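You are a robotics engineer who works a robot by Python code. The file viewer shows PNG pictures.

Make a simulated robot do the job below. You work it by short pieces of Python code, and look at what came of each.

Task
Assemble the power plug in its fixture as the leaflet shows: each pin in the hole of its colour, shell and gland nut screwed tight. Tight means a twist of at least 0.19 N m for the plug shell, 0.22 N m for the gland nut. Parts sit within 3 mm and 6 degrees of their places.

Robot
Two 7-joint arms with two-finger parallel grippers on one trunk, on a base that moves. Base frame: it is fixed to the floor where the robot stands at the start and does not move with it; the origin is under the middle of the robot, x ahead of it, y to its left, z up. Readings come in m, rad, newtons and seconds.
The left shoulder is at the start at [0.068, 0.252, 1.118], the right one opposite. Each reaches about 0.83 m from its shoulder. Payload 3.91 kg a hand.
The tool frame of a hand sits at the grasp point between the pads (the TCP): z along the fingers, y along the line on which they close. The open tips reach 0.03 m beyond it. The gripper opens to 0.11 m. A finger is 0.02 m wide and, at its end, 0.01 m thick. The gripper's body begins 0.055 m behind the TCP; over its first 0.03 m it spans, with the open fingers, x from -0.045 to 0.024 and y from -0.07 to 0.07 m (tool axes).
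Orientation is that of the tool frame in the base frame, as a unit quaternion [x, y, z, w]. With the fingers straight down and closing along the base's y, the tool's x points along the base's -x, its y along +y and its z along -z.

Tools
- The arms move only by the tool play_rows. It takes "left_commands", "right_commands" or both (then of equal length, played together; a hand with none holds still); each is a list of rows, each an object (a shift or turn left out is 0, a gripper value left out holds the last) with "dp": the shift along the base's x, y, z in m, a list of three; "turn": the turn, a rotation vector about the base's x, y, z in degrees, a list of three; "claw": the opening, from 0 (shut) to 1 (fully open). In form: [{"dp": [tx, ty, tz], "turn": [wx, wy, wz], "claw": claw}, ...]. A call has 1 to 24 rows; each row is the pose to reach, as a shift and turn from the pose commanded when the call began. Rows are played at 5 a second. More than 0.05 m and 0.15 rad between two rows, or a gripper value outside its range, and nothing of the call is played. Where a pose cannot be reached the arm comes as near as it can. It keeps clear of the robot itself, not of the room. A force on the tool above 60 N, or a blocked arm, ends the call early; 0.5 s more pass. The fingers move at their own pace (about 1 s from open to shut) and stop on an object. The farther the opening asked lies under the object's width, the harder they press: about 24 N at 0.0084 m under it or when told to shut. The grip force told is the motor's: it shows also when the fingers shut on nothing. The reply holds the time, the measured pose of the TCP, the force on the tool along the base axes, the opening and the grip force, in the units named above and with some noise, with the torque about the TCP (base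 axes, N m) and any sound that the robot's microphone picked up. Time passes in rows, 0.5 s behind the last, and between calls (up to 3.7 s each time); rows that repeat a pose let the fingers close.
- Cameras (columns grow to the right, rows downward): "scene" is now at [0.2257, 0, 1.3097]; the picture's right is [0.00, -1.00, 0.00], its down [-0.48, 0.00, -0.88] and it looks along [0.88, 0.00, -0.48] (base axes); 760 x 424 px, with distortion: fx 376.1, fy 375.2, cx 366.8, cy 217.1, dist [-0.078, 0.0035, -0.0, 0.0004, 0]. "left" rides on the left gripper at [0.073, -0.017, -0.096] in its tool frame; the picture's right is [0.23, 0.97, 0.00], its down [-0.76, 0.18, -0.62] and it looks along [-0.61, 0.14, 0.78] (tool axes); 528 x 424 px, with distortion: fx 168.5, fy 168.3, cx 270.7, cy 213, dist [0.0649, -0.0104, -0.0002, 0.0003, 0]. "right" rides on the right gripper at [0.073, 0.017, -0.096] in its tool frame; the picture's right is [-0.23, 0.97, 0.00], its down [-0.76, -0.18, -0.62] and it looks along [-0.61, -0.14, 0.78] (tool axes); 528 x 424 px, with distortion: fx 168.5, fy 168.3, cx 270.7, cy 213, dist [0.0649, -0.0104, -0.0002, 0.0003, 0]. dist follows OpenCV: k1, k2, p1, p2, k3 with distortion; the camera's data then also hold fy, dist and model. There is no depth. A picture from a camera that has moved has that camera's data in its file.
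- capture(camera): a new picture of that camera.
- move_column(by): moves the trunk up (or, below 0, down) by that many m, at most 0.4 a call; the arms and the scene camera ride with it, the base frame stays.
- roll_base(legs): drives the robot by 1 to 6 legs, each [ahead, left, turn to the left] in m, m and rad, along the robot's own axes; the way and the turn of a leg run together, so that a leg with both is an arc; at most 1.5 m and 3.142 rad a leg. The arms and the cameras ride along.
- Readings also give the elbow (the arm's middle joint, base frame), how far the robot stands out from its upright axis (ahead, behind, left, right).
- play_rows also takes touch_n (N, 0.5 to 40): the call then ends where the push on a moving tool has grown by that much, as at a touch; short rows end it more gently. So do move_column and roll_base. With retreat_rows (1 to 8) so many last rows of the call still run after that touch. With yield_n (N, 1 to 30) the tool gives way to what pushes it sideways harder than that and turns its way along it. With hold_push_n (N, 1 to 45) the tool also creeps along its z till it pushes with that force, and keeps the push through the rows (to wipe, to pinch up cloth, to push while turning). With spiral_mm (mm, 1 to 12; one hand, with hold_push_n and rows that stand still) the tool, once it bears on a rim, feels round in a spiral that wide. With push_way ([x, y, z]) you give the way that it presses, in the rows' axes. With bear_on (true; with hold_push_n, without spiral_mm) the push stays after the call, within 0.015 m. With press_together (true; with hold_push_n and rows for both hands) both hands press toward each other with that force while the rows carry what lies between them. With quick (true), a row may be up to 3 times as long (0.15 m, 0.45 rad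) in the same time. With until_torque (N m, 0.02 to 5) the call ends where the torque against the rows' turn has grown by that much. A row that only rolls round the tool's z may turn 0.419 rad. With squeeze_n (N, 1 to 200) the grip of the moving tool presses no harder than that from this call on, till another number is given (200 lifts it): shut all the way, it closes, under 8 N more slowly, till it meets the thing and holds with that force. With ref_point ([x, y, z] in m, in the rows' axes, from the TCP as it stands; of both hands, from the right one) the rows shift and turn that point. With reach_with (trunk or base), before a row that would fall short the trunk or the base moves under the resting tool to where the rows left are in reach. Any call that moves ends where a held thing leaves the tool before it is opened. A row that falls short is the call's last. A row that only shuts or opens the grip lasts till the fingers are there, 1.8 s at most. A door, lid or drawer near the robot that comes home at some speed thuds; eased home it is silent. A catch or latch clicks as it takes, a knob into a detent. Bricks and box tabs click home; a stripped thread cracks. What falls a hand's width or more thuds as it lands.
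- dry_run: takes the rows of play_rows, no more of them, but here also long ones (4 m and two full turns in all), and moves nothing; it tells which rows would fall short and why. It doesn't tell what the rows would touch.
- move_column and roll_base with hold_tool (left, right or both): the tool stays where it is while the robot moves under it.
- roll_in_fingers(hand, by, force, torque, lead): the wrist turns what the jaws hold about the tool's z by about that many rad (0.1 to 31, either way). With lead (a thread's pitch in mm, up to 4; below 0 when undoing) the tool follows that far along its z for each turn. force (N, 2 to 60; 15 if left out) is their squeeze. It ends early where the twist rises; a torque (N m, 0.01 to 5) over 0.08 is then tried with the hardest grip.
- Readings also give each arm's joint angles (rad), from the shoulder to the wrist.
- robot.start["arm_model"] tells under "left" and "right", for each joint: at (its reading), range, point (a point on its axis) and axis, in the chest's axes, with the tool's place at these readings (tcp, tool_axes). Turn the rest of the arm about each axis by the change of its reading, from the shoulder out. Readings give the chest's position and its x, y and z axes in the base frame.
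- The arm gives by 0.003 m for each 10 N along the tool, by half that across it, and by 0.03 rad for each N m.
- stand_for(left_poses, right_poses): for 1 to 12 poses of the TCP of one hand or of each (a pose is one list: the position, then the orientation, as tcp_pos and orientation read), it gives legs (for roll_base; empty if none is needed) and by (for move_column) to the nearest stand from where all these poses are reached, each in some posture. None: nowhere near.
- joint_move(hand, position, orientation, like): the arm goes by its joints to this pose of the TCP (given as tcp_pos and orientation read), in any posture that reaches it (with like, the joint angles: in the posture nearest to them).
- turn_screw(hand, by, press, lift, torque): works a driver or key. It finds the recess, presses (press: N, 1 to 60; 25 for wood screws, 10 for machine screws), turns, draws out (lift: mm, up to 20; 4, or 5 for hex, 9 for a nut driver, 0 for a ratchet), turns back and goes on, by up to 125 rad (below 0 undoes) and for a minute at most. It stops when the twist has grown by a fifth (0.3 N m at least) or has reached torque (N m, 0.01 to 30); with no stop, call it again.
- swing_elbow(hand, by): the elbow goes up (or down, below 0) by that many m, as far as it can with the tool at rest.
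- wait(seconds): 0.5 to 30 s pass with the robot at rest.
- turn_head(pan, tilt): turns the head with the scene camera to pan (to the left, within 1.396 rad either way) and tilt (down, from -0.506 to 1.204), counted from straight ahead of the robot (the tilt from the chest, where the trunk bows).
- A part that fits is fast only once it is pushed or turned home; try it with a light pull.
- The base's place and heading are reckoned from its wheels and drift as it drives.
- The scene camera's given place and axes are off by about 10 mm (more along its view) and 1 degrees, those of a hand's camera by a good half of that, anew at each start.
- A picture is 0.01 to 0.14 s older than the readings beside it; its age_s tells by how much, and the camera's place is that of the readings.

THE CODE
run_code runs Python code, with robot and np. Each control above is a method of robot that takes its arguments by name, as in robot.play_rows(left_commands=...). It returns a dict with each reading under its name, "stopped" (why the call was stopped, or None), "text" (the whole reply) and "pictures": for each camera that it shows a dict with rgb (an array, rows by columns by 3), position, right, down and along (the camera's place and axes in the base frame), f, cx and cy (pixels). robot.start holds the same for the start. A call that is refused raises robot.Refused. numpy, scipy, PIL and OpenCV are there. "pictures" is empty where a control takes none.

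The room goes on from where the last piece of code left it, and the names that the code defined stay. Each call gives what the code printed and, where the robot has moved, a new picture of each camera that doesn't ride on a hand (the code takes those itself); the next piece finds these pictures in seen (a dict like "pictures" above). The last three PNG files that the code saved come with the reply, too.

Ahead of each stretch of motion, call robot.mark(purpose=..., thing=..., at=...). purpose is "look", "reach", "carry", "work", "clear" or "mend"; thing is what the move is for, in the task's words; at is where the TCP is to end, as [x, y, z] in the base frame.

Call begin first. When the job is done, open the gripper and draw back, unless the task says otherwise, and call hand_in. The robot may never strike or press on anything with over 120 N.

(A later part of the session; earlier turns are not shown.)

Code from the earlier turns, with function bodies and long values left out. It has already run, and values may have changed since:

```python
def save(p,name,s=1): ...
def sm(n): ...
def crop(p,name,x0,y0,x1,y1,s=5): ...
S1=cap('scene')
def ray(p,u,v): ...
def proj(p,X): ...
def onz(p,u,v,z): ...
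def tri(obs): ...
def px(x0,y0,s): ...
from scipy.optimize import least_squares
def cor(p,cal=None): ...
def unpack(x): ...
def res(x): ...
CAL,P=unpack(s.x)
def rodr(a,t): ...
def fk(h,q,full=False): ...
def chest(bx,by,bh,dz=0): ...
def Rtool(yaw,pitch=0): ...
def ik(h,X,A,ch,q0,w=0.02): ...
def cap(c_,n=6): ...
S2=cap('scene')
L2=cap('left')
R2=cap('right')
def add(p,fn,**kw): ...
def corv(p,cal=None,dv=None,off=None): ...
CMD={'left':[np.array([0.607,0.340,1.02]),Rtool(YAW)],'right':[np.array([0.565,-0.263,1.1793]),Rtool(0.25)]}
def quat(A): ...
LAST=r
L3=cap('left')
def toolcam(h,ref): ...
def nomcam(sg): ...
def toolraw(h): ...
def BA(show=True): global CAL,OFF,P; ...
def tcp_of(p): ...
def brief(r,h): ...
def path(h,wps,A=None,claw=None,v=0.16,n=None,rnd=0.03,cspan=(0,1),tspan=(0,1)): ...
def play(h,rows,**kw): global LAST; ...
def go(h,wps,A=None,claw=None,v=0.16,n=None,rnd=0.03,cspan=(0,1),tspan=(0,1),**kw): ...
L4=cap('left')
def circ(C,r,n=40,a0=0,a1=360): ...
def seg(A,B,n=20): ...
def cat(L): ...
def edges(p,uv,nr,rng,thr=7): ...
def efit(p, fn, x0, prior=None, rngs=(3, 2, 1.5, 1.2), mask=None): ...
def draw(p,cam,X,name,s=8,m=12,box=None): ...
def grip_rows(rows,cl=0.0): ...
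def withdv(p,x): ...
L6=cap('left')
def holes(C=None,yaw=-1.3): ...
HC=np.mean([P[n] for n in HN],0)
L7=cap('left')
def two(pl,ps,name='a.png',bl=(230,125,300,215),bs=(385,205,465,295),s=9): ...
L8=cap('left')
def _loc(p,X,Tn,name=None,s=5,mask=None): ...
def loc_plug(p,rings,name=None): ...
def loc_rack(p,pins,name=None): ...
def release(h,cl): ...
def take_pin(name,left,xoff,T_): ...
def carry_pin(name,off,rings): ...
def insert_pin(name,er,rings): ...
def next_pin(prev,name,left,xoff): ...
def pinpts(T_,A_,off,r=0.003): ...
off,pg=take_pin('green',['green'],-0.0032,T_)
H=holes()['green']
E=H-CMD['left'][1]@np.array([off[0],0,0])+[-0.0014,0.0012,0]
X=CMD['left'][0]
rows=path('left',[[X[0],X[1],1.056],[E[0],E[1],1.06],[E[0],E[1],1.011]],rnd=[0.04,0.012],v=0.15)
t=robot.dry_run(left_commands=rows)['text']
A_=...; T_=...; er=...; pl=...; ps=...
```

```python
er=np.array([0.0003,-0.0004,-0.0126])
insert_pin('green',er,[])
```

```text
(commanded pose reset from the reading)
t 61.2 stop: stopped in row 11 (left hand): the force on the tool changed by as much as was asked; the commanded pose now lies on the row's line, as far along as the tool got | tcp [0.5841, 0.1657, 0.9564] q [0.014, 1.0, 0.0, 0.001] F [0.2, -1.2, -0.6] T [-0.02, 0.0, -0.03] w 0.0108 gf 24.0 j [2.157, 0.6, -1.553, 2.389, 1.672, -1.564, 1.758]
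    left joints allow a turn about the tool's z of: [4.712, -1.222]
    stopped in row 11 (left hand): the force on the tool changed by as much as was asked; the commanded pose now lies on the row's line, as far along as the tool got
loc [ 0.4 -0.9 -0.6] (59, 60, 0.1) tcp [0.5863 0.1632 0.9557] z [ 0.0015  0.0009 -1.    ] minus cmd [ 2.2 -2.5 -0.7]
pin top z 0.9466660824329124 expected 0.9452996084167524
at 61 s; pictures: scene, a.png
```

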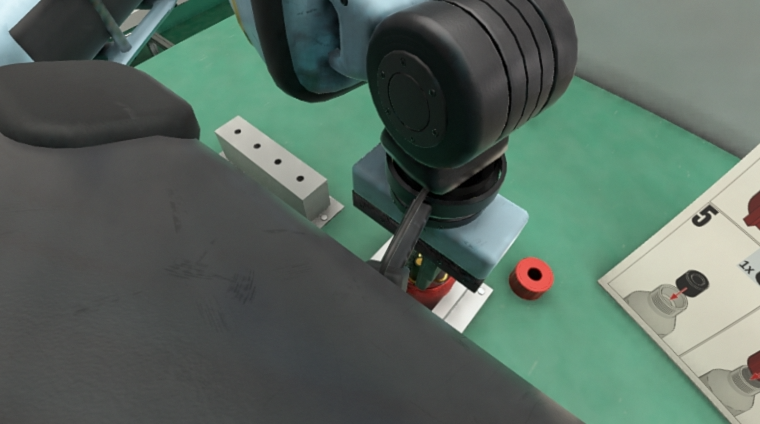

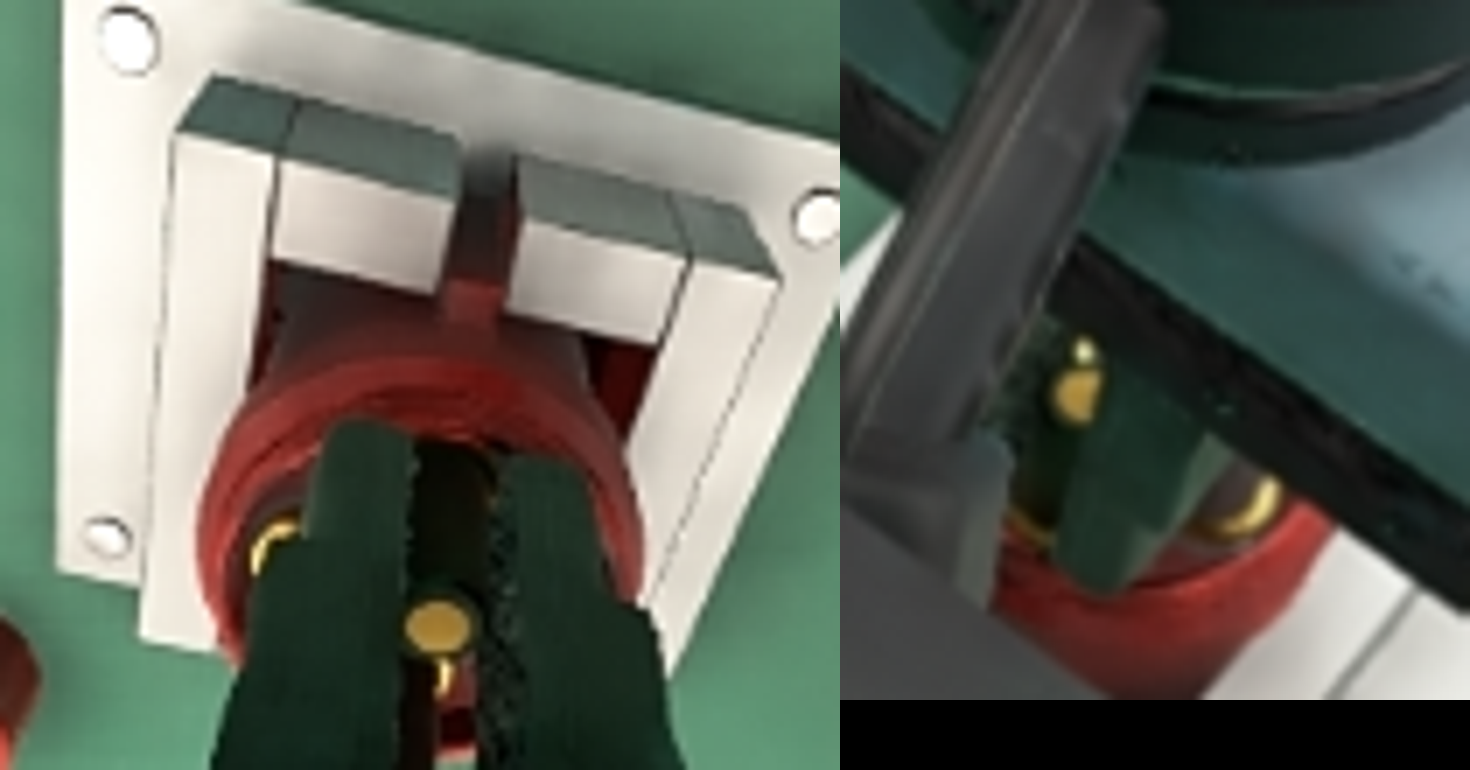

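```python
def mfit(views,fn,x0,rngs=(3,2,1.5,1.2),masks=None):
    # fn(x,cam)->(points,tangents); several views at once
    x=np.array(x0,float); cams=[corv(v) for v in views]
    for rng in rngs:
        D=[]
        for k,(v,cam) in enumerate(zip(views,cams)):
            X,Tn=fn(x,cam); uv=proj(cam,X); t=proj(cam,X+Tn*1e-4)-uv; t/=np.linalg.norm(t,axis=1)[:,None]; nr=np.stack([t[:,1],-t[:,0]],1)
            e_,ok=edges(v,uv,nr,rng); D.append((e_,nr,ok))
        rs=lambda y:np.concatenate([((proj(cam,fn(y,cam)[0])-e_)*nr).sum(1)[ok]/0.2 for cam,(e_,nr,ok) in zip(cams,D)])
        s=least_squares(rs,x,loss='cauchy' if rng<2 else 'soft_l1',x_scale=0.001); x=s.x
    return x,([int(d_[2].sum()) for d_ in D],round(float(np.median(np.abs(s.fun))*0.2),2))
def azi(cam,C): return np.degrees(np.arctan2(C[1]-cam['position'][1],C[0]-cam['position'][0]))
def discm(x,cam):
    C=x[:3]; az=azi(cam,C)
    return cat([circ(C,x[4],40)]+[circ(C+x[5]*np.array([np.cos(x[3]+k*np.pi/2),np.sin(x[3]+k*np.pi/2),0]),x[6],14) for k in range(4)])
xd,i=mfit([S2,L2,R2,S1],discm,[*P['disc'],np.radians(33),0.025,0.01555,0.006],rngs=(2,1.5,1,1)); print(xd,np.degrees(xd[3]),i)
draw(S2,corv(S2),np.vstack([discm(xd,corv(S2))[0],circ([xd[0],xd[1],0.8475],xd[4],20,120,300)[0]]),'a.png',14,m=6)
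xr,i=mfit([S2,L3,L4,L7,S1],lambda x,cam:circ(x[:3],x[3],40,azi(cam,HC)-50,azi(cam,HC)+50),[*HC[:2],0.919,0.027],rngs=(2,1.5,1,1)); print('rim inner',xr,i)
draw(L4,corv(L4),np.vstack([circ(xr[:3],xr[3])[0],circ(HC,xr[3])[0]]),'b.png',8,m=20)
print(P['corner'],P['fixNR'],P['shell'],P['nut'],P['seal'])
```

```text
[0.8409 0.311  0.8574 0.6461 0.0255 0.0154 0.006 ] 37.0203022755582 ([96, 93, 50, 96], 0.19)
a.png origin 405 97 scale 14
rim inner [0.6053 0.1637 0.9196 0.0264] ([39, 40, 27, 22, 40], 0.11)
b.png origin 0 56 scale 8
[ 0.4175 -0.4764  0.8485] [0.5492 0.0996 0.8522] [0.9554 0.2389 0.9406] [0.6938 0.0709 0.8707] [ 0.5258 -0.4441  0.8581]
at 61 s; pictures: a.png, b.png
```

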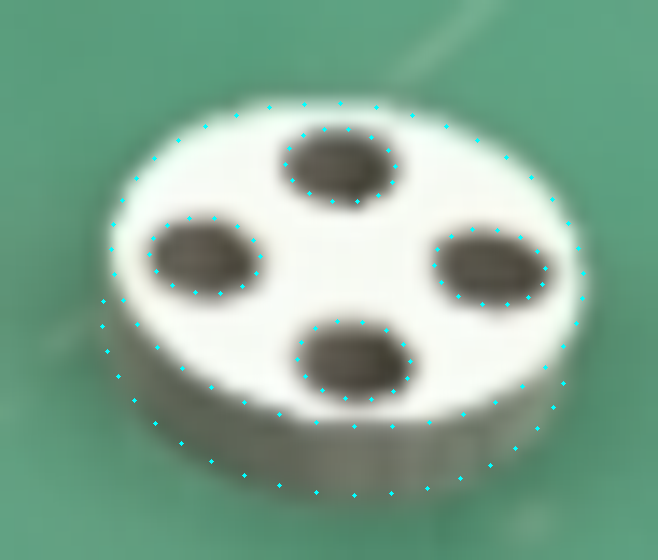

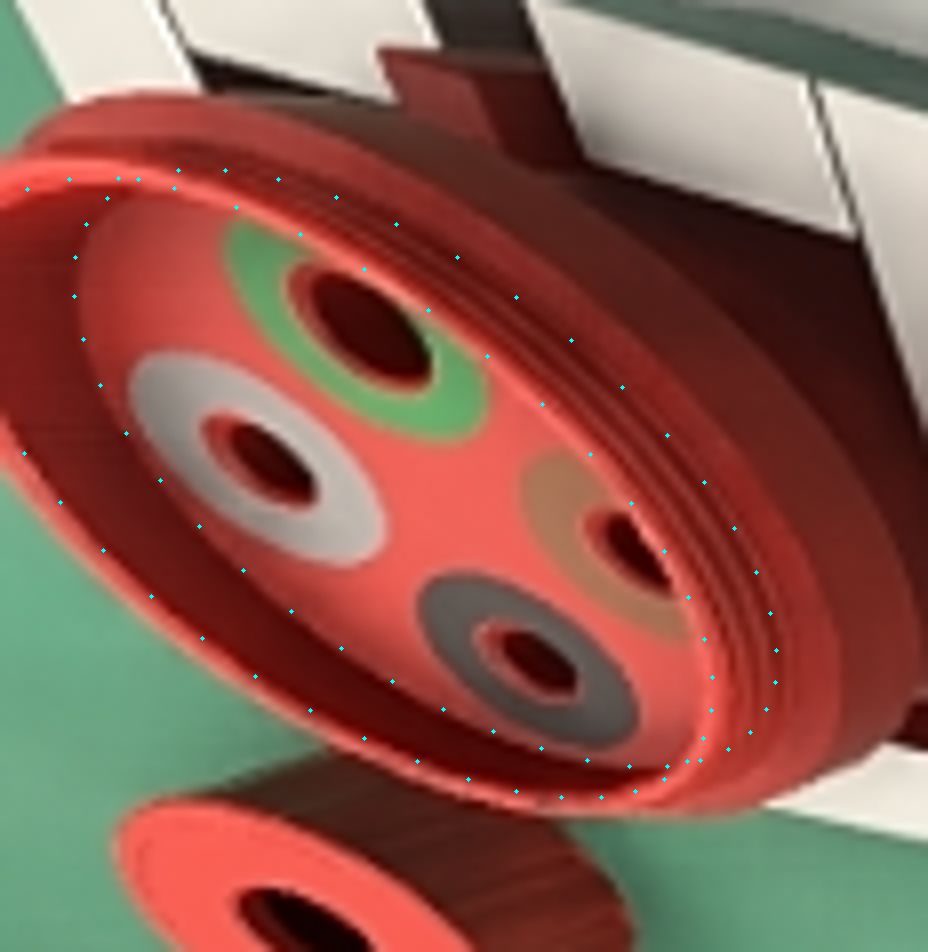

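```python
X=CMD['left'][0]
robot.mark(purpose="clear",thing="green pin",at=np.round(X,3).tolist())
play('left',release('left',0.175))
robot.mark(purpose="reach",thing="pin retainer disc",at=[0.840,0.312,0.884])
go('left',[[X[0],X[1],1.015],[0.840,0.312,0.98],[0.840,0.312,0.905]],A=Rtool(-8),claw=0.62,cspan=(0.25,0.7),tspan=(0.2,0.9),rnd=[0.028,0.06])
D1=cap('left'); SD=cap('scene'); crop(D1,'a.png',195,120,345,230,8); crop(SD,'b.png',375,215,475,315,9); print(tcp_of(D1))
```

```text
t 61.8 stop: None | tcp [0.5841, 0.1657, 0.9563] q [0.014, 1.0, 0.0, 0.0] F [0.0, -0.1, -0.5] T [-0.01, -0.04, 0.0] w 0.0198 gf 0.0 j [2.157, 0.6, -1.553, 2.389, 1.672, -1.564, 1.758]
    left_mean force: [-0.33, -0.35, 0.1]
    right_mean force: [0.34, -0.09, -0.09]
    left joints allow a turn about the tool's z of: [4.712, -1.222]
t 65.8 stop: None | tcp [0.8393, 0.311, 0.9042] q [0.067, 0.998, 0.001, -0.002] F [-0.4, -0.2, -0.8] T [0.0, 0.0, 0.01] w 0.0683 gf 0.1 j [2.012, 0.721, -1.566, 1.497, 1.536, -1.543, 0.637]
    left joints allow a turn about the tool's z of: [3.491, -2.269]
(array([0.8418, 0.3116, 0.9052]), array([[-0.9911,  0.1333, -0.0047],
       [ 0.1333,  0.9911,  0.0004],
       [ 0.0047, -0.0002, -1.    ]]))
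at 66 s; pictures: scene, a.png, b.png
```

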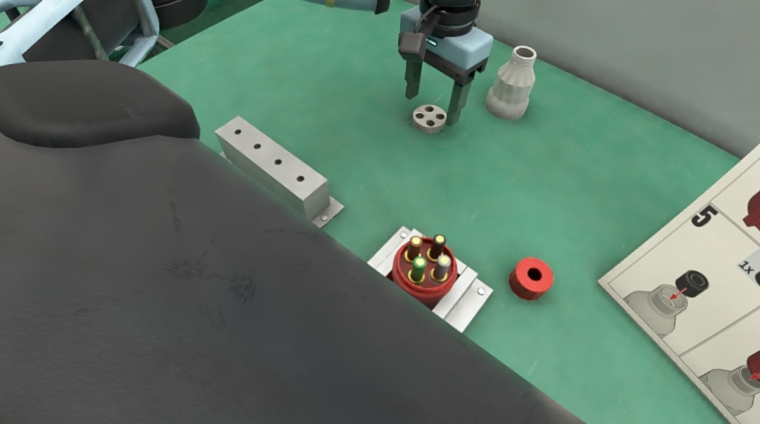

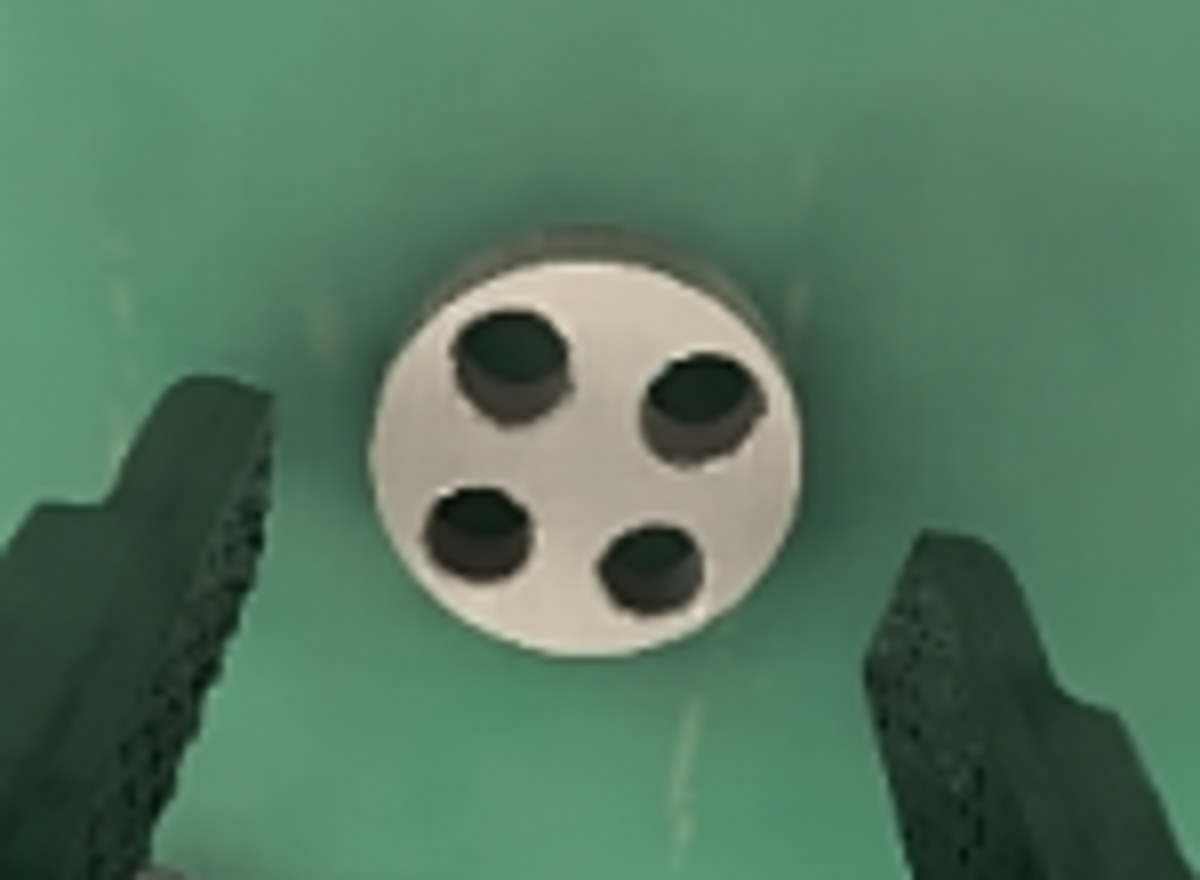

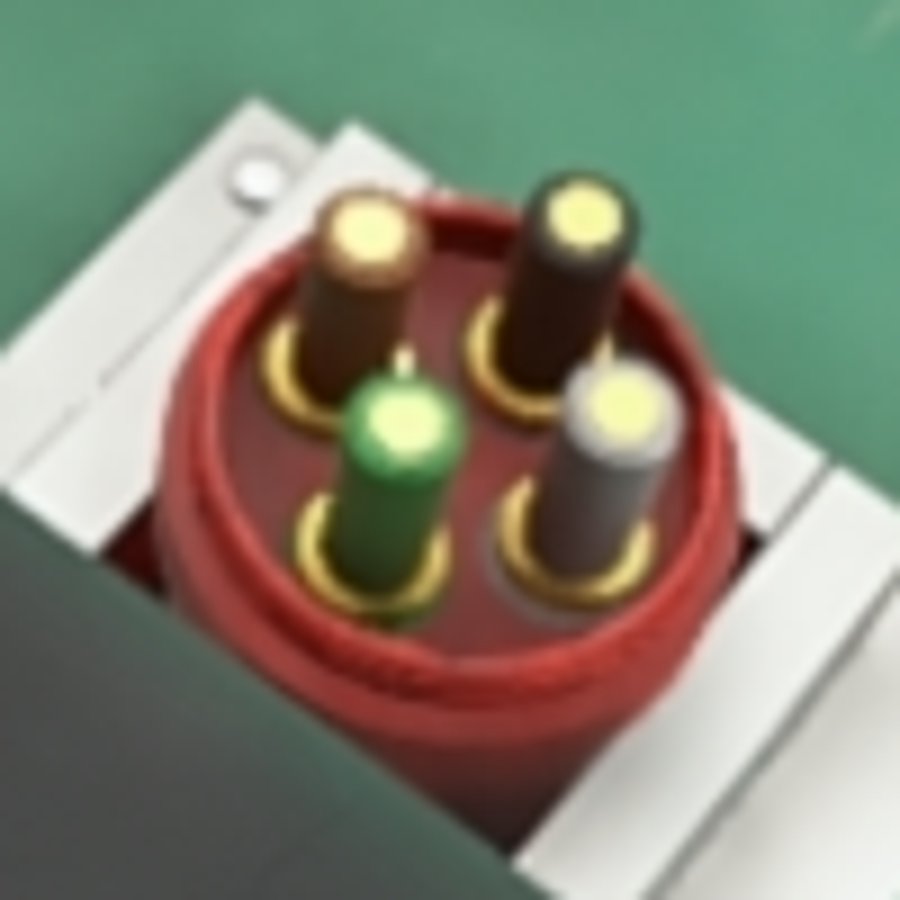

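```python
def dm2(x,cam): return discm(np.r_[x[:5],0.01555,x[5]],cam)
x1,i=mfit([D1],dm2,[*xd[:5],0.0065]); print(x1,np.degrees(x1[3]),i)
x2,i=mfit([D1,S2,L2,R2],discm,np.r_[x1[:5],0.01555,x1[5]]); print(x2,np.degrees(x2[3]),i)
cam=corv(D1)
xb,i=mfit([D1],lambda x,cam:cat([circ([x1[0],x1[1],x[0]],x1[4],20,150,230)]+[circ(np.r_[x1[:2],x[0]]+0.01555*np.array([np.cos(x1[3]+k*np.pi/2),np.sin(x1[3]+k*np.pi/2),0]),x1[5],8,-40,50) for k in range(4)]),[x1[2]-0.01],rngs=(1.5,1,1)); print('bottom',xb,i)
draw(D1,cam,dm2(x1,cam)[0],'a.png',12)
T_,A_=tcp_of(D1); print(x1[:3]-T_,np.degrees(np.arctan2(A_[1,1],A_[0,1])))
loc_plug(SD,[]); s_=px(375,215,9)
for n,uv in dict(brown=(369,234),black=(584,217),green=(404,423),grey=(624,407)).items(): print(n,(onz(corv(SD),*s_(*uv),0.9453)-holes()[n])*1000)
```

```text
[0.843  0.3111 0.8576 0.6446 0.0254 0.0067] 36.935170363314775 ([96], 0.18)
[0.8438 0.3112 0.8556 0.6475 0.0257 0.0157 0.0067] 37.101235893933236 ([96, 91, 94, 63], 0.28)
bottom [0.8462] ([52], 0.1)
a.png origin 228 140 scale 12
[ 0.0012 -0.0005 -0.0476] 82.33792958399125
numpy/_core/fromnumeric.py:3860: RuntimeWarning: Mean of empty slice.
  return _methods._mean(a, axis=axis, dtype=dtype,
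numpy/_core/_methods.py:144: RuntimeWarning: invalid value encountered in scalar divide
  ret = ret.dtype.type(ret / rcount)
loc [144.4  -1.7  -7.6] (0, 60, nan)
brown [140.1894  -3.0173  34.5004]
black [140.427   -2.7035  34.5004]
green [141.1809  -2.7587  34.5004]
grey [141.0708  -2.4447  34.5004]
at 66 s; pictures: a.png
```

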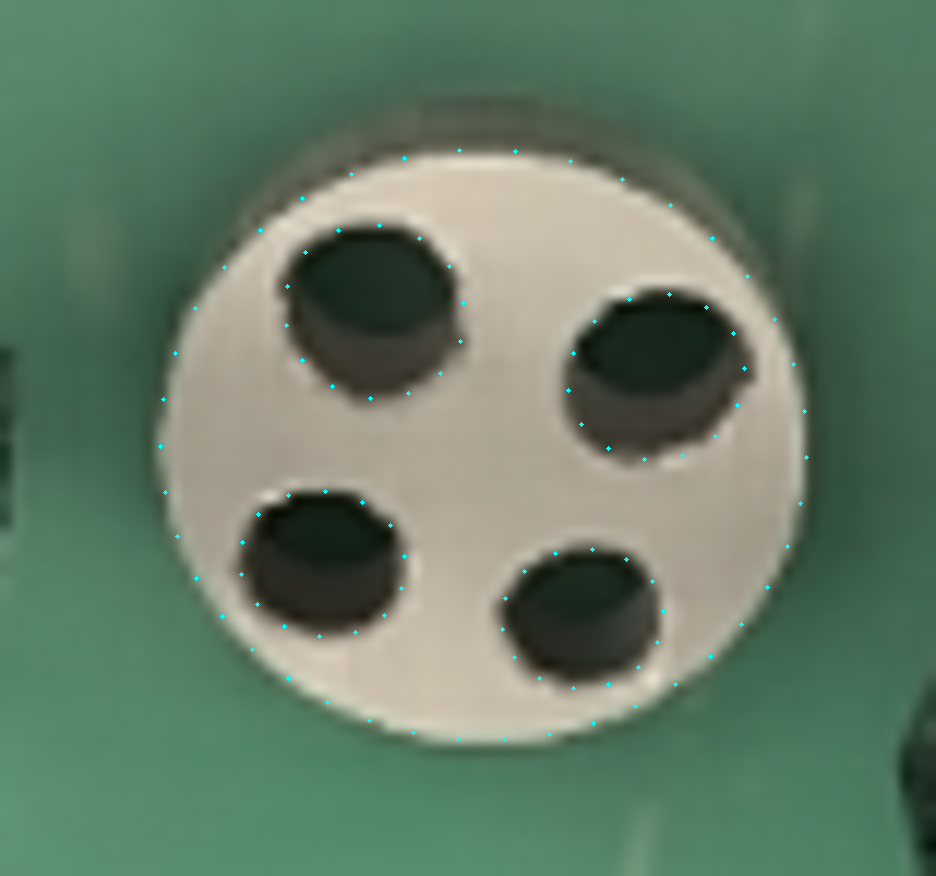

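```python
SD['dv']=np.array([0,0,0,0.0005,-0.0002,-0.0015])
for n,uv in dict(brown=(369,234),black=(584,217),green=(404,423),grey=(624,407)).items(): print(n,(onz(corv(SD),*s_(*uv),0.9453)-holes()[n])*1000)
play('left',grip_rows(path('left',[CMD['left'][0]+[0.0007,-0.0006,-0.0226]],n=4)))
D2=cap('left')
def tool_view(p):
    q=toolraw(p['cam']); q['rgb']=p['rgb']; return q
def fit_disc_tool(p,x0):
    q=tool_view(p); x,i=mfit([q],dm2,x0); print('disc in tool',x,np.degrees(x[3]),i); return x,q
xt,q=fit_disc_tool(D2,[0,0,0.024,np.pi/4,0.0254,0.0067]); draw(q,corv(q),dm2(xt,corv(q))[0],'a.png',10,m=22)
```

```text
brown [-0.5259 -0.0022 34.5004]
black [ 0.0269 -0.0067 34.5004]
green [ 0.1612 -0.0486 34.5004]
grey [ 0.3592 -0.0529 34.5004]
t 67.8 stop: None | tcp [0.8401, 0.3115, 0.882] q [0.072, 0.997, 0.001, -0.001] F [1.1, -1.1, -0.5] T [-0.02, 0.06, 0.0] w 0.0495 gf 23.6 j [1.974, 0.714, -1.573, 1.485, 1.508, -1.508, 0.627]
    left joints allow a turn about the tool's z of: [3.491, -2.269]
disc in tool [-0.     -0.      0.0233  0.7877  0.0252  0.0067] 45.129823738688835 ([96], 0.25)
a.png origin 215 140 scale 10
at 68 s; pictures: scene, a.png
```

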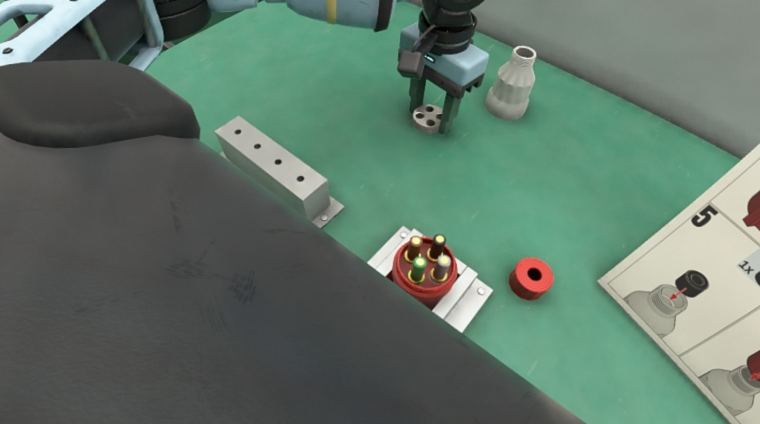

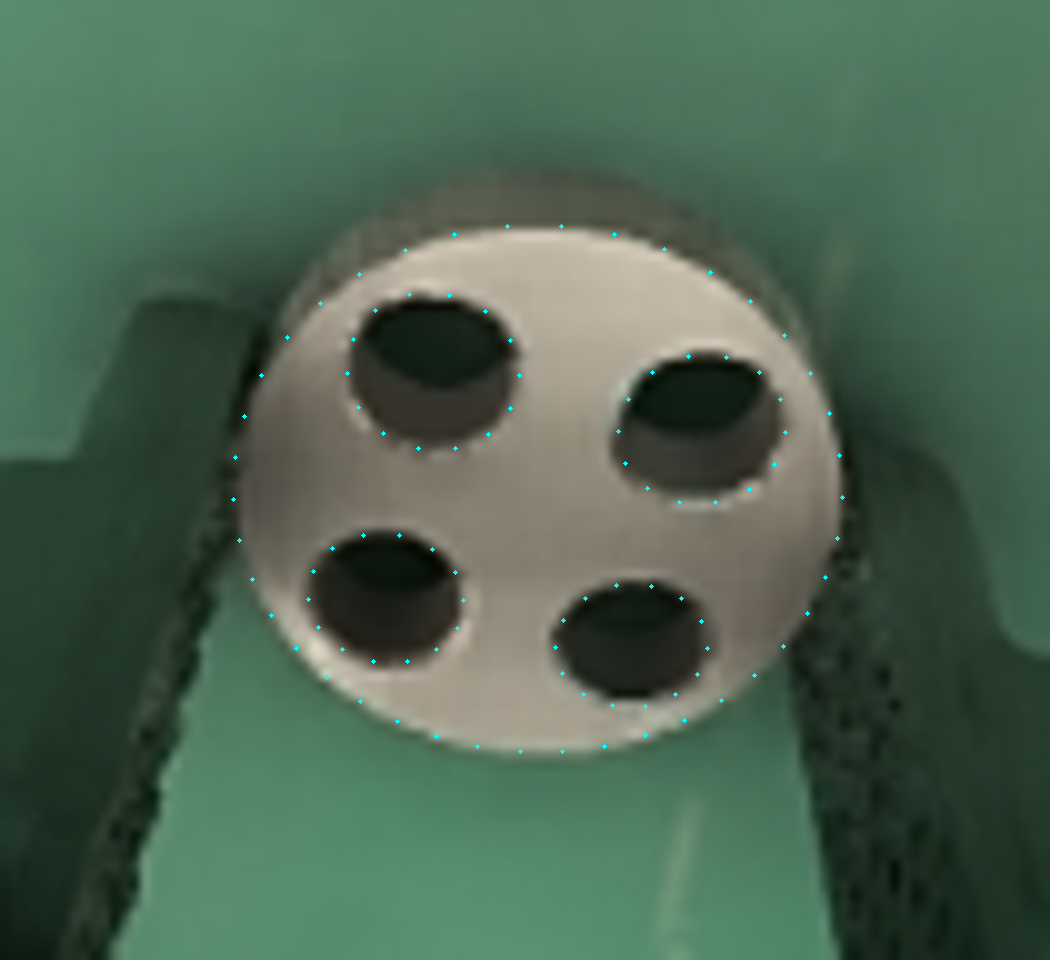

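```python
X=CMD['left'][0]; E=HC+[-0.0014,0.0013,0]
robot.mark(purpose="carry",thing="pin retainer disc",at=[0.604,0.165,0.952])
rows=path('left',[[X[0],X[1],0.97],[E[0],E[1],1.025],[E[0],E[1],0.989]],A=Rtool(-46.3),tspan=(0.12,0.88),rnd=[0.06,0.025])
t=robot.dry_run(left_commands=rows)['text']; print(t)
if 'every row' in t:
    play('left',rows)
    D3=cap('left'); SD3=cap('scene'); T_,A_=loc_plug(D3,[],'b.png'); xt,q=fit_disc_tool(D3,xt)
    print('disc centre',T_+A_@xt[:3],HC,'yaw',np.degrees(np.arctan2(A_[1,1],A_[0,1])))
    two(D3,SD3,bl=(215,135,325,235),bs=(375,205,475,305),s=7)
```

```text
every row is in reach
t 71.6 stop: None | tcp [0.6033, 0.1648, 0.9884] q [0.394, 0.919, 0.0, -0.002] F [0.9, -0.3, 0.1] T [0.02, -0.01, 0.04] w 0.0495 gf 24.3 j [2.18, 0.602, -1.47, 2.314, 1.756, -1.63, 0.908]
    left joints allow a turn about the tool's z of: [3.84, -2.094]
b.png origin 196 60 scale 5
loc [ 0.3  0.2 -0.2] (55, 60, 0.1) tcp [0.6051 0.1645 0.9883] z [-0.002   0.0027 -1.    ] minus cmd [ 1.6 -0.4 -0.7]
disc in tool [-0.0013  0.0003  0.025   0.7814  0.0256  0.0072] 44.76828751925858 ([94], 0.12)
disc centre [0.6061 0.1637 0.9633] [0.6049 0.1636 0.9108] yaw 43.526611610410065
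at 72 s; pictures: scene, b.png, a.png
```

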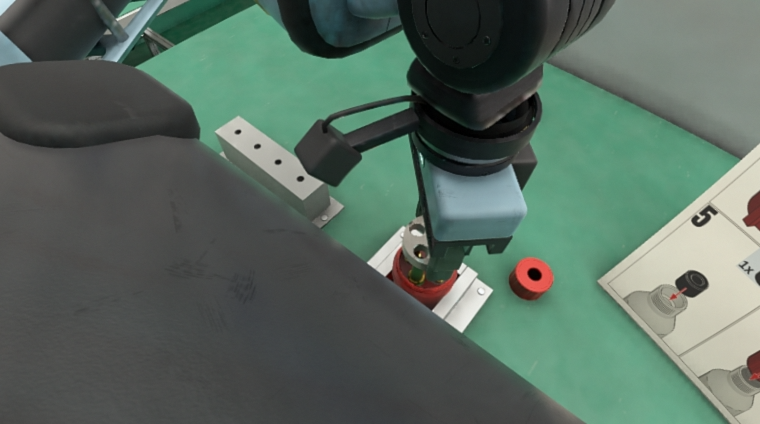

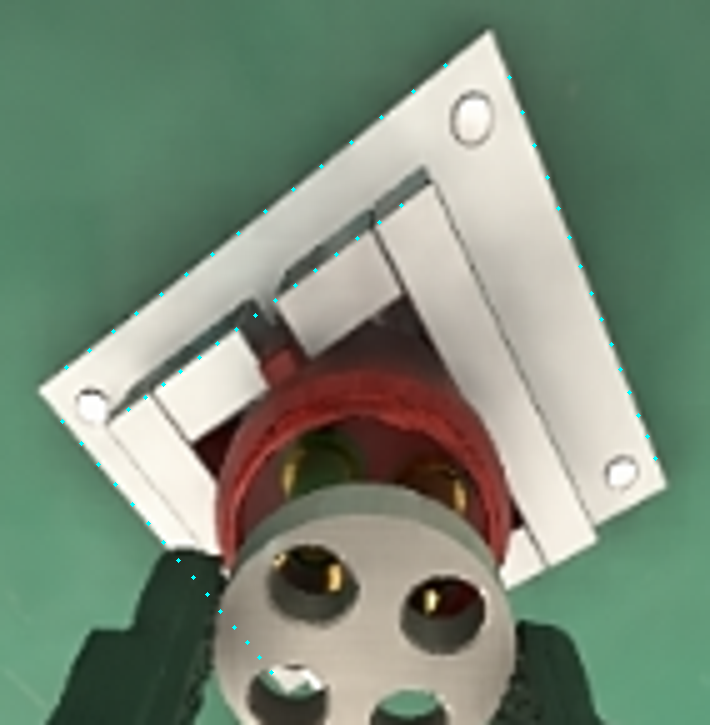

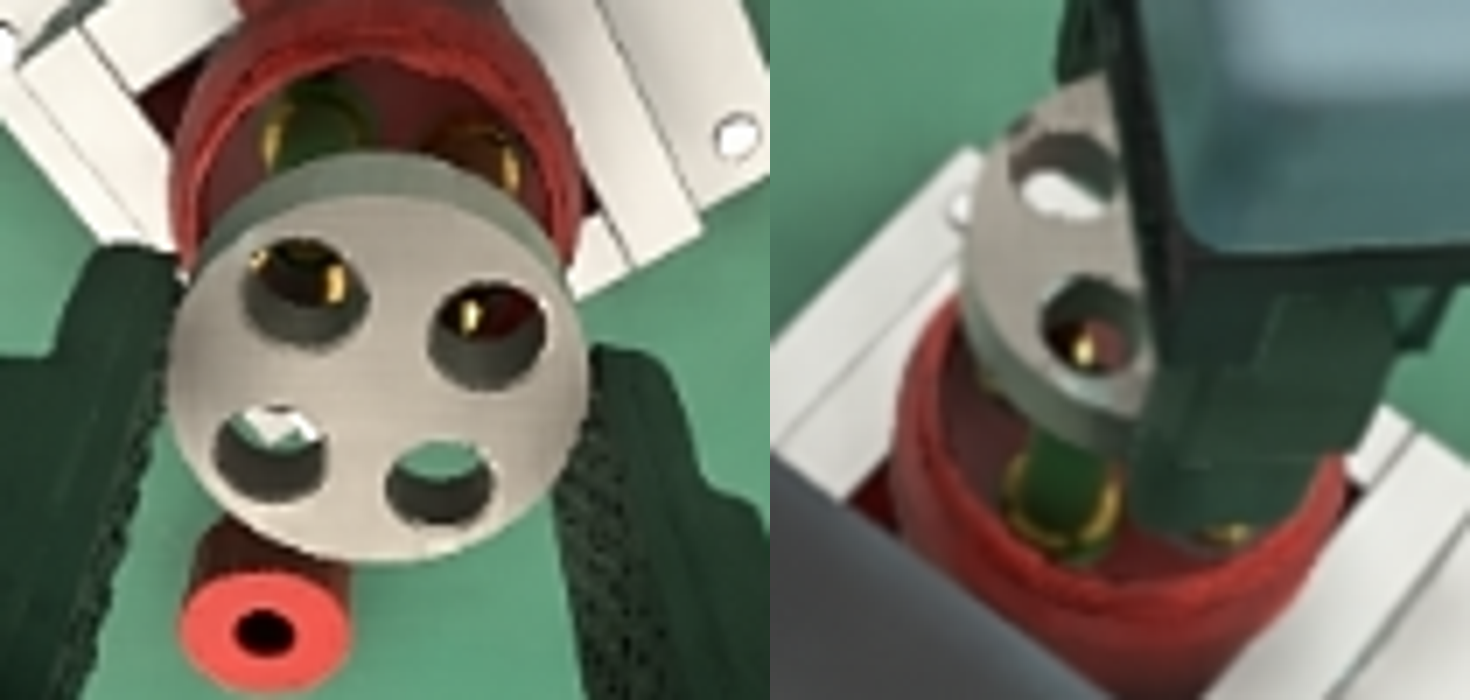

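```python
def loc_scene(p,name=None):
    X,Tn=cat([seg(P['rtNR'],P['rtNL'],30),seg(P['rtFR'],P['rtFL'],20),seg(P['rtNR'],P['rtFR'],10),seg(P['rtNL'],P['rtFL'],10),seg(P['fixFR'],0.55*P['fixFR']+0.45*P['fixNR'],15),seg(P['fixFR'],0.87*P['fixFR']+0.13*P['fixFL'],10),seg(P['fixFL'],0.55*P['fixFL']+0.45*P['fixNL'],15)])
    _loc(p,X,Tn,name,4)
loc_scene(SD); loc_scene(SD3)
pt={n:onz(corv(SD),*s_(*uv),0.9453) for n,uv in dict(brown=(369,234),black=(584,217),green=(404,423),grey=(624,407)).items()}; print('pins',np.mean(list(pt.values()),0))
def dm3(x,cam):
    C=x[:3]; hs=lambda ks:[circ(C+0.01555*np.array([np.cos(x[3]+k*np.pi/2),np.sin(x[3]+k*np.pi/2),0]),x[5],20) for k in ks]
    if cam['cam']=='scene': return cat([circ(C,x[4],30,80,200)]+hs([1,2]))
    return cat([circ(C,x[4],40)]+hs(range(4)))
x3,i=mfit([D3,SD3],dm3,[0.6054,0.1643,0.9645,-0.023,0.0254,0.007],rngs=(2,1.5,1,1)); print(x3,np.degrees(x3[3]),i)
draw(SD3,corv(SD3),dm3(x3,corv(SD3))[0],'a.png',10,m=25)
```

```text
loc [ 0.5 -0.1 -0.6] (110, 110, 0.2)
loc [ 0.6 -0.1 -0.6] (104, 110, 0.19)
pins [0.6054 0.1638 0.9453]
[ 0.6049  0.1645  0.9656 -0.0257  0.0252  0.007 ] -1.469825693860069 ([111, 61], 0.21)
a.png origin 377 195 scale 10
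at 72 s; pictures: a.png
```

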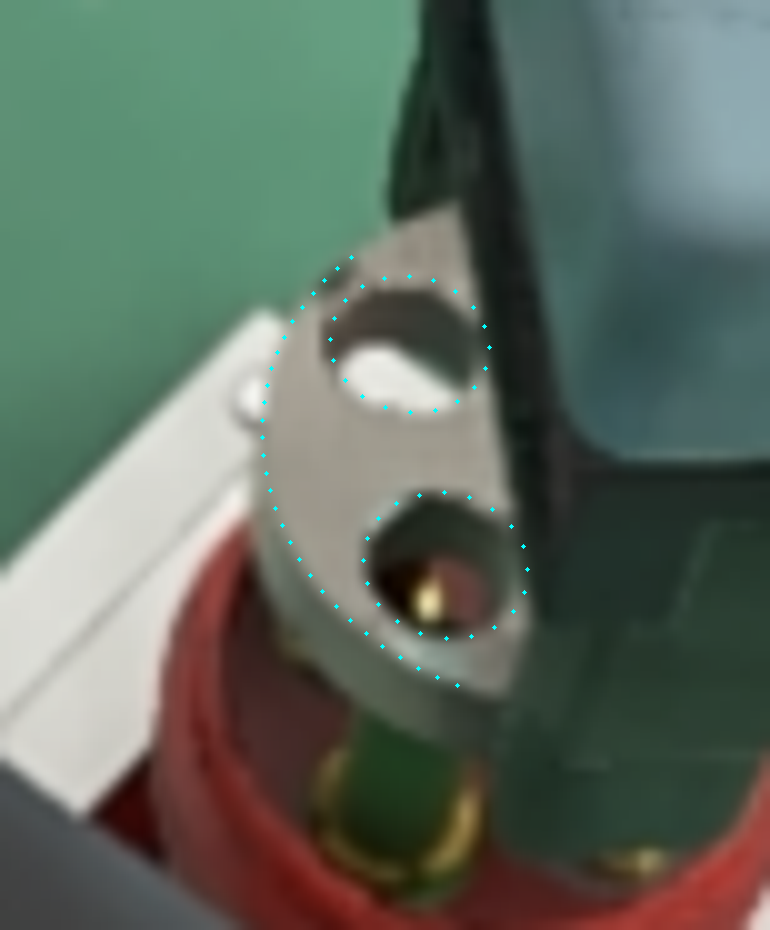

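```python
robot.mark(purpose="work",thing="pin retainer disc",at=[0.604,0.164,0.951])
X=CMD['left'][0].copy()
rows=[{'dp':[0.0003,-0.0007,z]} for z in np.r_[-0.003,np.linspace(-0.003,-0.0378,9)[1:]]]
r=play('left',rows,touch_n=5); CMD['left'][0][:2]=X[:2]+[0.0003,-0.0007]
D4=cap('left'); SD4=cap('scene'); T_,A_=loc_plug(D4,[]); two(D4,SD4,bl=(205,125,335,235),bs=(375,205,475,315),s=7)
```

```text
(commanded pose reset from the reading)
t 74.1 stop: stopped in row 9 (left hand): the force on the tool changed by as much as was asked; the commanded pose now lies on the row's line, as far along as the tool got | tcp [0.6025, 0.1656, 0.9555] q [0.394, 0.919, 0.0, -0.001] F [-0.5, -0.2, 0.4] T [-0.04, 0.01, 0.01] w 0.0495 gf 24.6 j [2.112, 0.602, -1.524, 2.328, 1.651, -1.599, 0.913]
    left joints allow a turn about the tool's z of: [3.84, -2.094]
    stopped in row 9 (left hand): the force on the tool changed by as much as was asked; the commanded pose now lies on the row's line, as far along as the tool got
loc [ 0.   1.1 -0.8] (55, 60, 0.1) tcp [0.6057 0.164  0.9543] z [ 0.      0.0011 -1.    ] minus cmd [ 1.9 -0.1 -1.2]
at 74 s; pictures: scene, a.png
```

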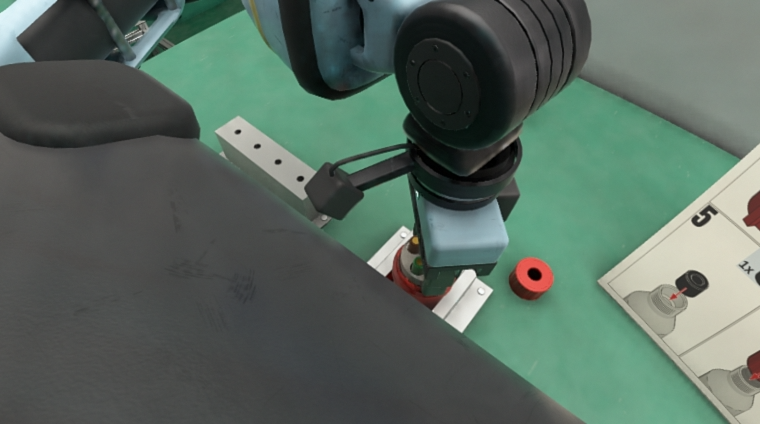

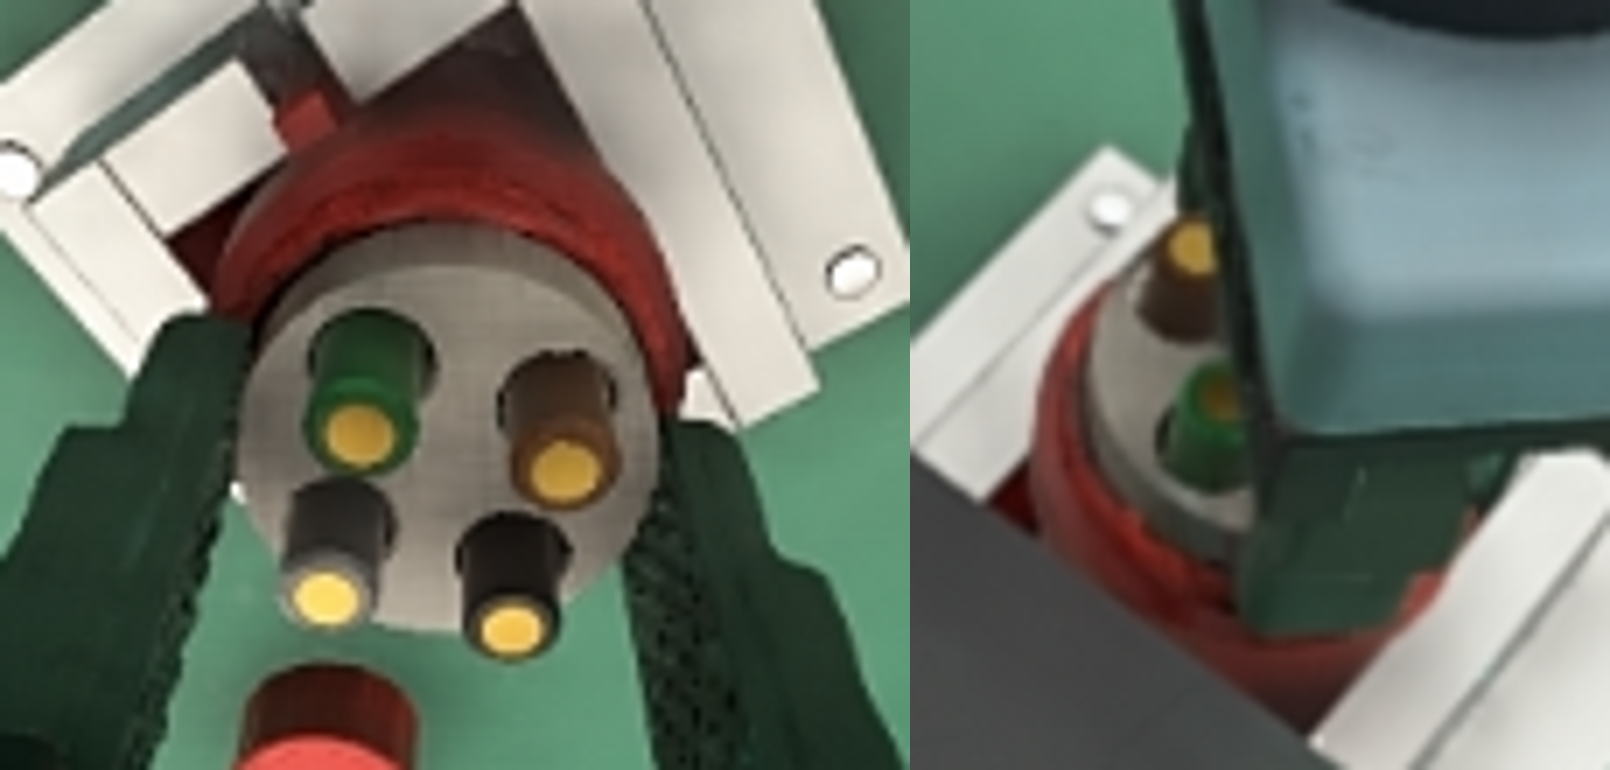

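```python
def flb(x,cam):
    az=azi(cam,HC); return circ(x[:3],x[3],40,az+110,az+250)
xf,i=mfit([L3,L4,L6,L7,S2,S1],flb,[*HC[:2],0.900,0.033],rngs=(2,1.5,1,1)); print('flange bottom',xf,i)
xft,i=mfit([L3,L4,L6,L7,S2,S1],lambda x,cam:circ([xf[0],xf[1],x[0]],x[1],40,azi(cam,HC)+80,azi(cam,HC)+280),[0.910,xf[3]],rngs=(1.5,1,1)); print('flange top',xft,i)
def bodym(x,cam):
    az=azi(cam,HC); return cat([circ([x[0],x[1],xf[2]],xf[3],40,az+125,az+235),circ([x[0],x[1],xft[0]],xft[1],14,az+95,az+130),circ([x[0],x[1],xft[0]],xft[1],14,az+230,az+265)])
for v in (L6,L7,L8,D3,D4):
    x,i=mfit([v],bodym,xf[:2],rngs=(2,1.5,1)); print(x,i)
loc_scene(SD4)
x4,i=mfit([D4],lambda x,cam:circ([x[0],x[1],T_[2]-0.0232],0.0253,50,azi(cam,HC)+50,azi(cam,HC)+310),HC[:2],rngs=(2,1.5,1)); print('disc',x4,i)
cam=corv(D4)
draw(D4,cam,np.vstack([bodym(x,cam)[0],circ([*x4,T_[2]-0.0232],0.0253)[0],circ([*x,0.9196],0.0264,40,60,240)[0]]),'a.png',11,m=8)
print(LAST['text'])
```

```text
flange bottom [0.6051 0.1635 0.8988 0.0321] ([38, 38, 28, 29, 25, 29], 0.11)
flange top [0.9108 0.032 ] ([39, 39, 37, 35, 34, 37], 0.2)
[0.6051 0.1635] ([53], 0.19)
[0.605  0.1636] ([52], 0.16)
[0.6053 0.1634] ([50], 0.29)
[0.6056 0.1634] ([55], 0.19)
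[0.6056 0.1635] ([54], 0.11)
loc [ 0.6 -0.2 -0.8] (101, 110, 0.1)
disc [0.6059 0.1639] ([48], 0.15)
a.png origin 225 131 scale 11
clock: 74.1
left_tcp_pos: [0.6025, 0.1656, 0.9555]
left_orientation: [0.394, 0.919, 0.0, -0.001]
left_ft_force: [-0.5, -0.2, 0.4]
left_wrist_torque: [-0.04, 0.01, 0.01]
left_gripper_width: 0.0495
left_finger_force: 24.6
left_joint angles: [2.112, 0.602, -1.524, 2.328, 1.651, -1.599, 0.913]
left_elbow: [0.6184, 0.4711, 1.1343]
right_tcp_pos: [0.5653, -0.2627, 1.1794]
right_orientation: [-0.002, 1.0, -0.001, 0.0]
right_ft_force: [0.4, -1.3, 0.2]
right_wrist_torque: [0.0, 0.0, 0.02]
right_gripper_width: 0.1101
right_finger_force: 0.0
right_joint angles: [2.882, 1.223, -1.564, 2.189, -0.845, 2.004, -2.007]
right_elbow: [0.4315, -0.4994, 1.2219]
left joints allow a turn about the tool's z of: [3.84, -2.094]
trunk travel left (down, up): [-0.383, 0.131]
robot x, y, heading: [0.268, 0.054, 0.005]
stands out: [0.422, 0.297, 0.478, 0.622]
chest position: [0.3148, 0.0548, 1.1287]
chest axes: [[0.8806, 0.0038, -0.4738], [-0.0044, 1.0, 0.0], [0.4738, 0.0021, 0.8806]]
head pan, tilt: [0.698, 1.0]
stopped in row 9 (left hand): the force on the tool changed by as much as was asked; the commanded pose now lies on the row's line, as far along as the tool got
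at 74 s; pictures: a.png
```

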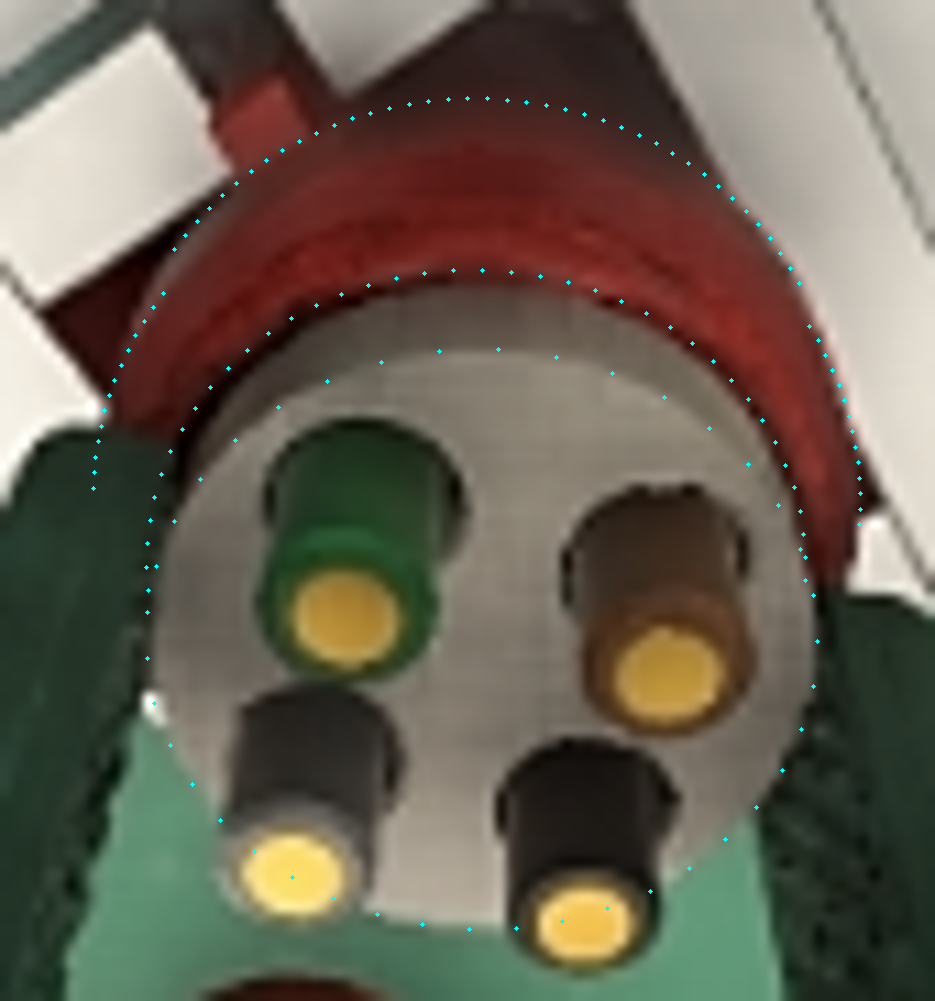

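```python
rows=[{'dp':[-0.0004,-0.0005,z]} for z in [0,-0.0013,-0.0026,-0.0038]]
r=play('left',rows)
D5=cap('left'); SD5=cap('scene'); T_,A_=loc_plug(D5,[]); two(D5,SD5,bl=(205,125,335,235),bs=(375,205,475,315),s=7)
```

```text
t 75.1 stop: None | tcp [0.6022, 0.1654, 0.9555] q [0.394, 0.919, 0.0, 0.0] F [0.3, 0.9, 11.7] T [-0.02, 0.08, 0.0] w 0.0495 gf 23.7 j [2.11, 0.602, -1.524, 2.328, 1.649, -1.599, 0.913]
    left joints allow a turn about the tool's z of: [3.84, -2.094]
loc [-0.1  1.1 -1. ] (56, 60, 0.1) tcp [0.6054 0.1638 0.9541] z [ 0.0013  0.0003 -1.    ] minus cmd [2.  0.2 2.4]
at 75 s; pictures: scene, a.png
```

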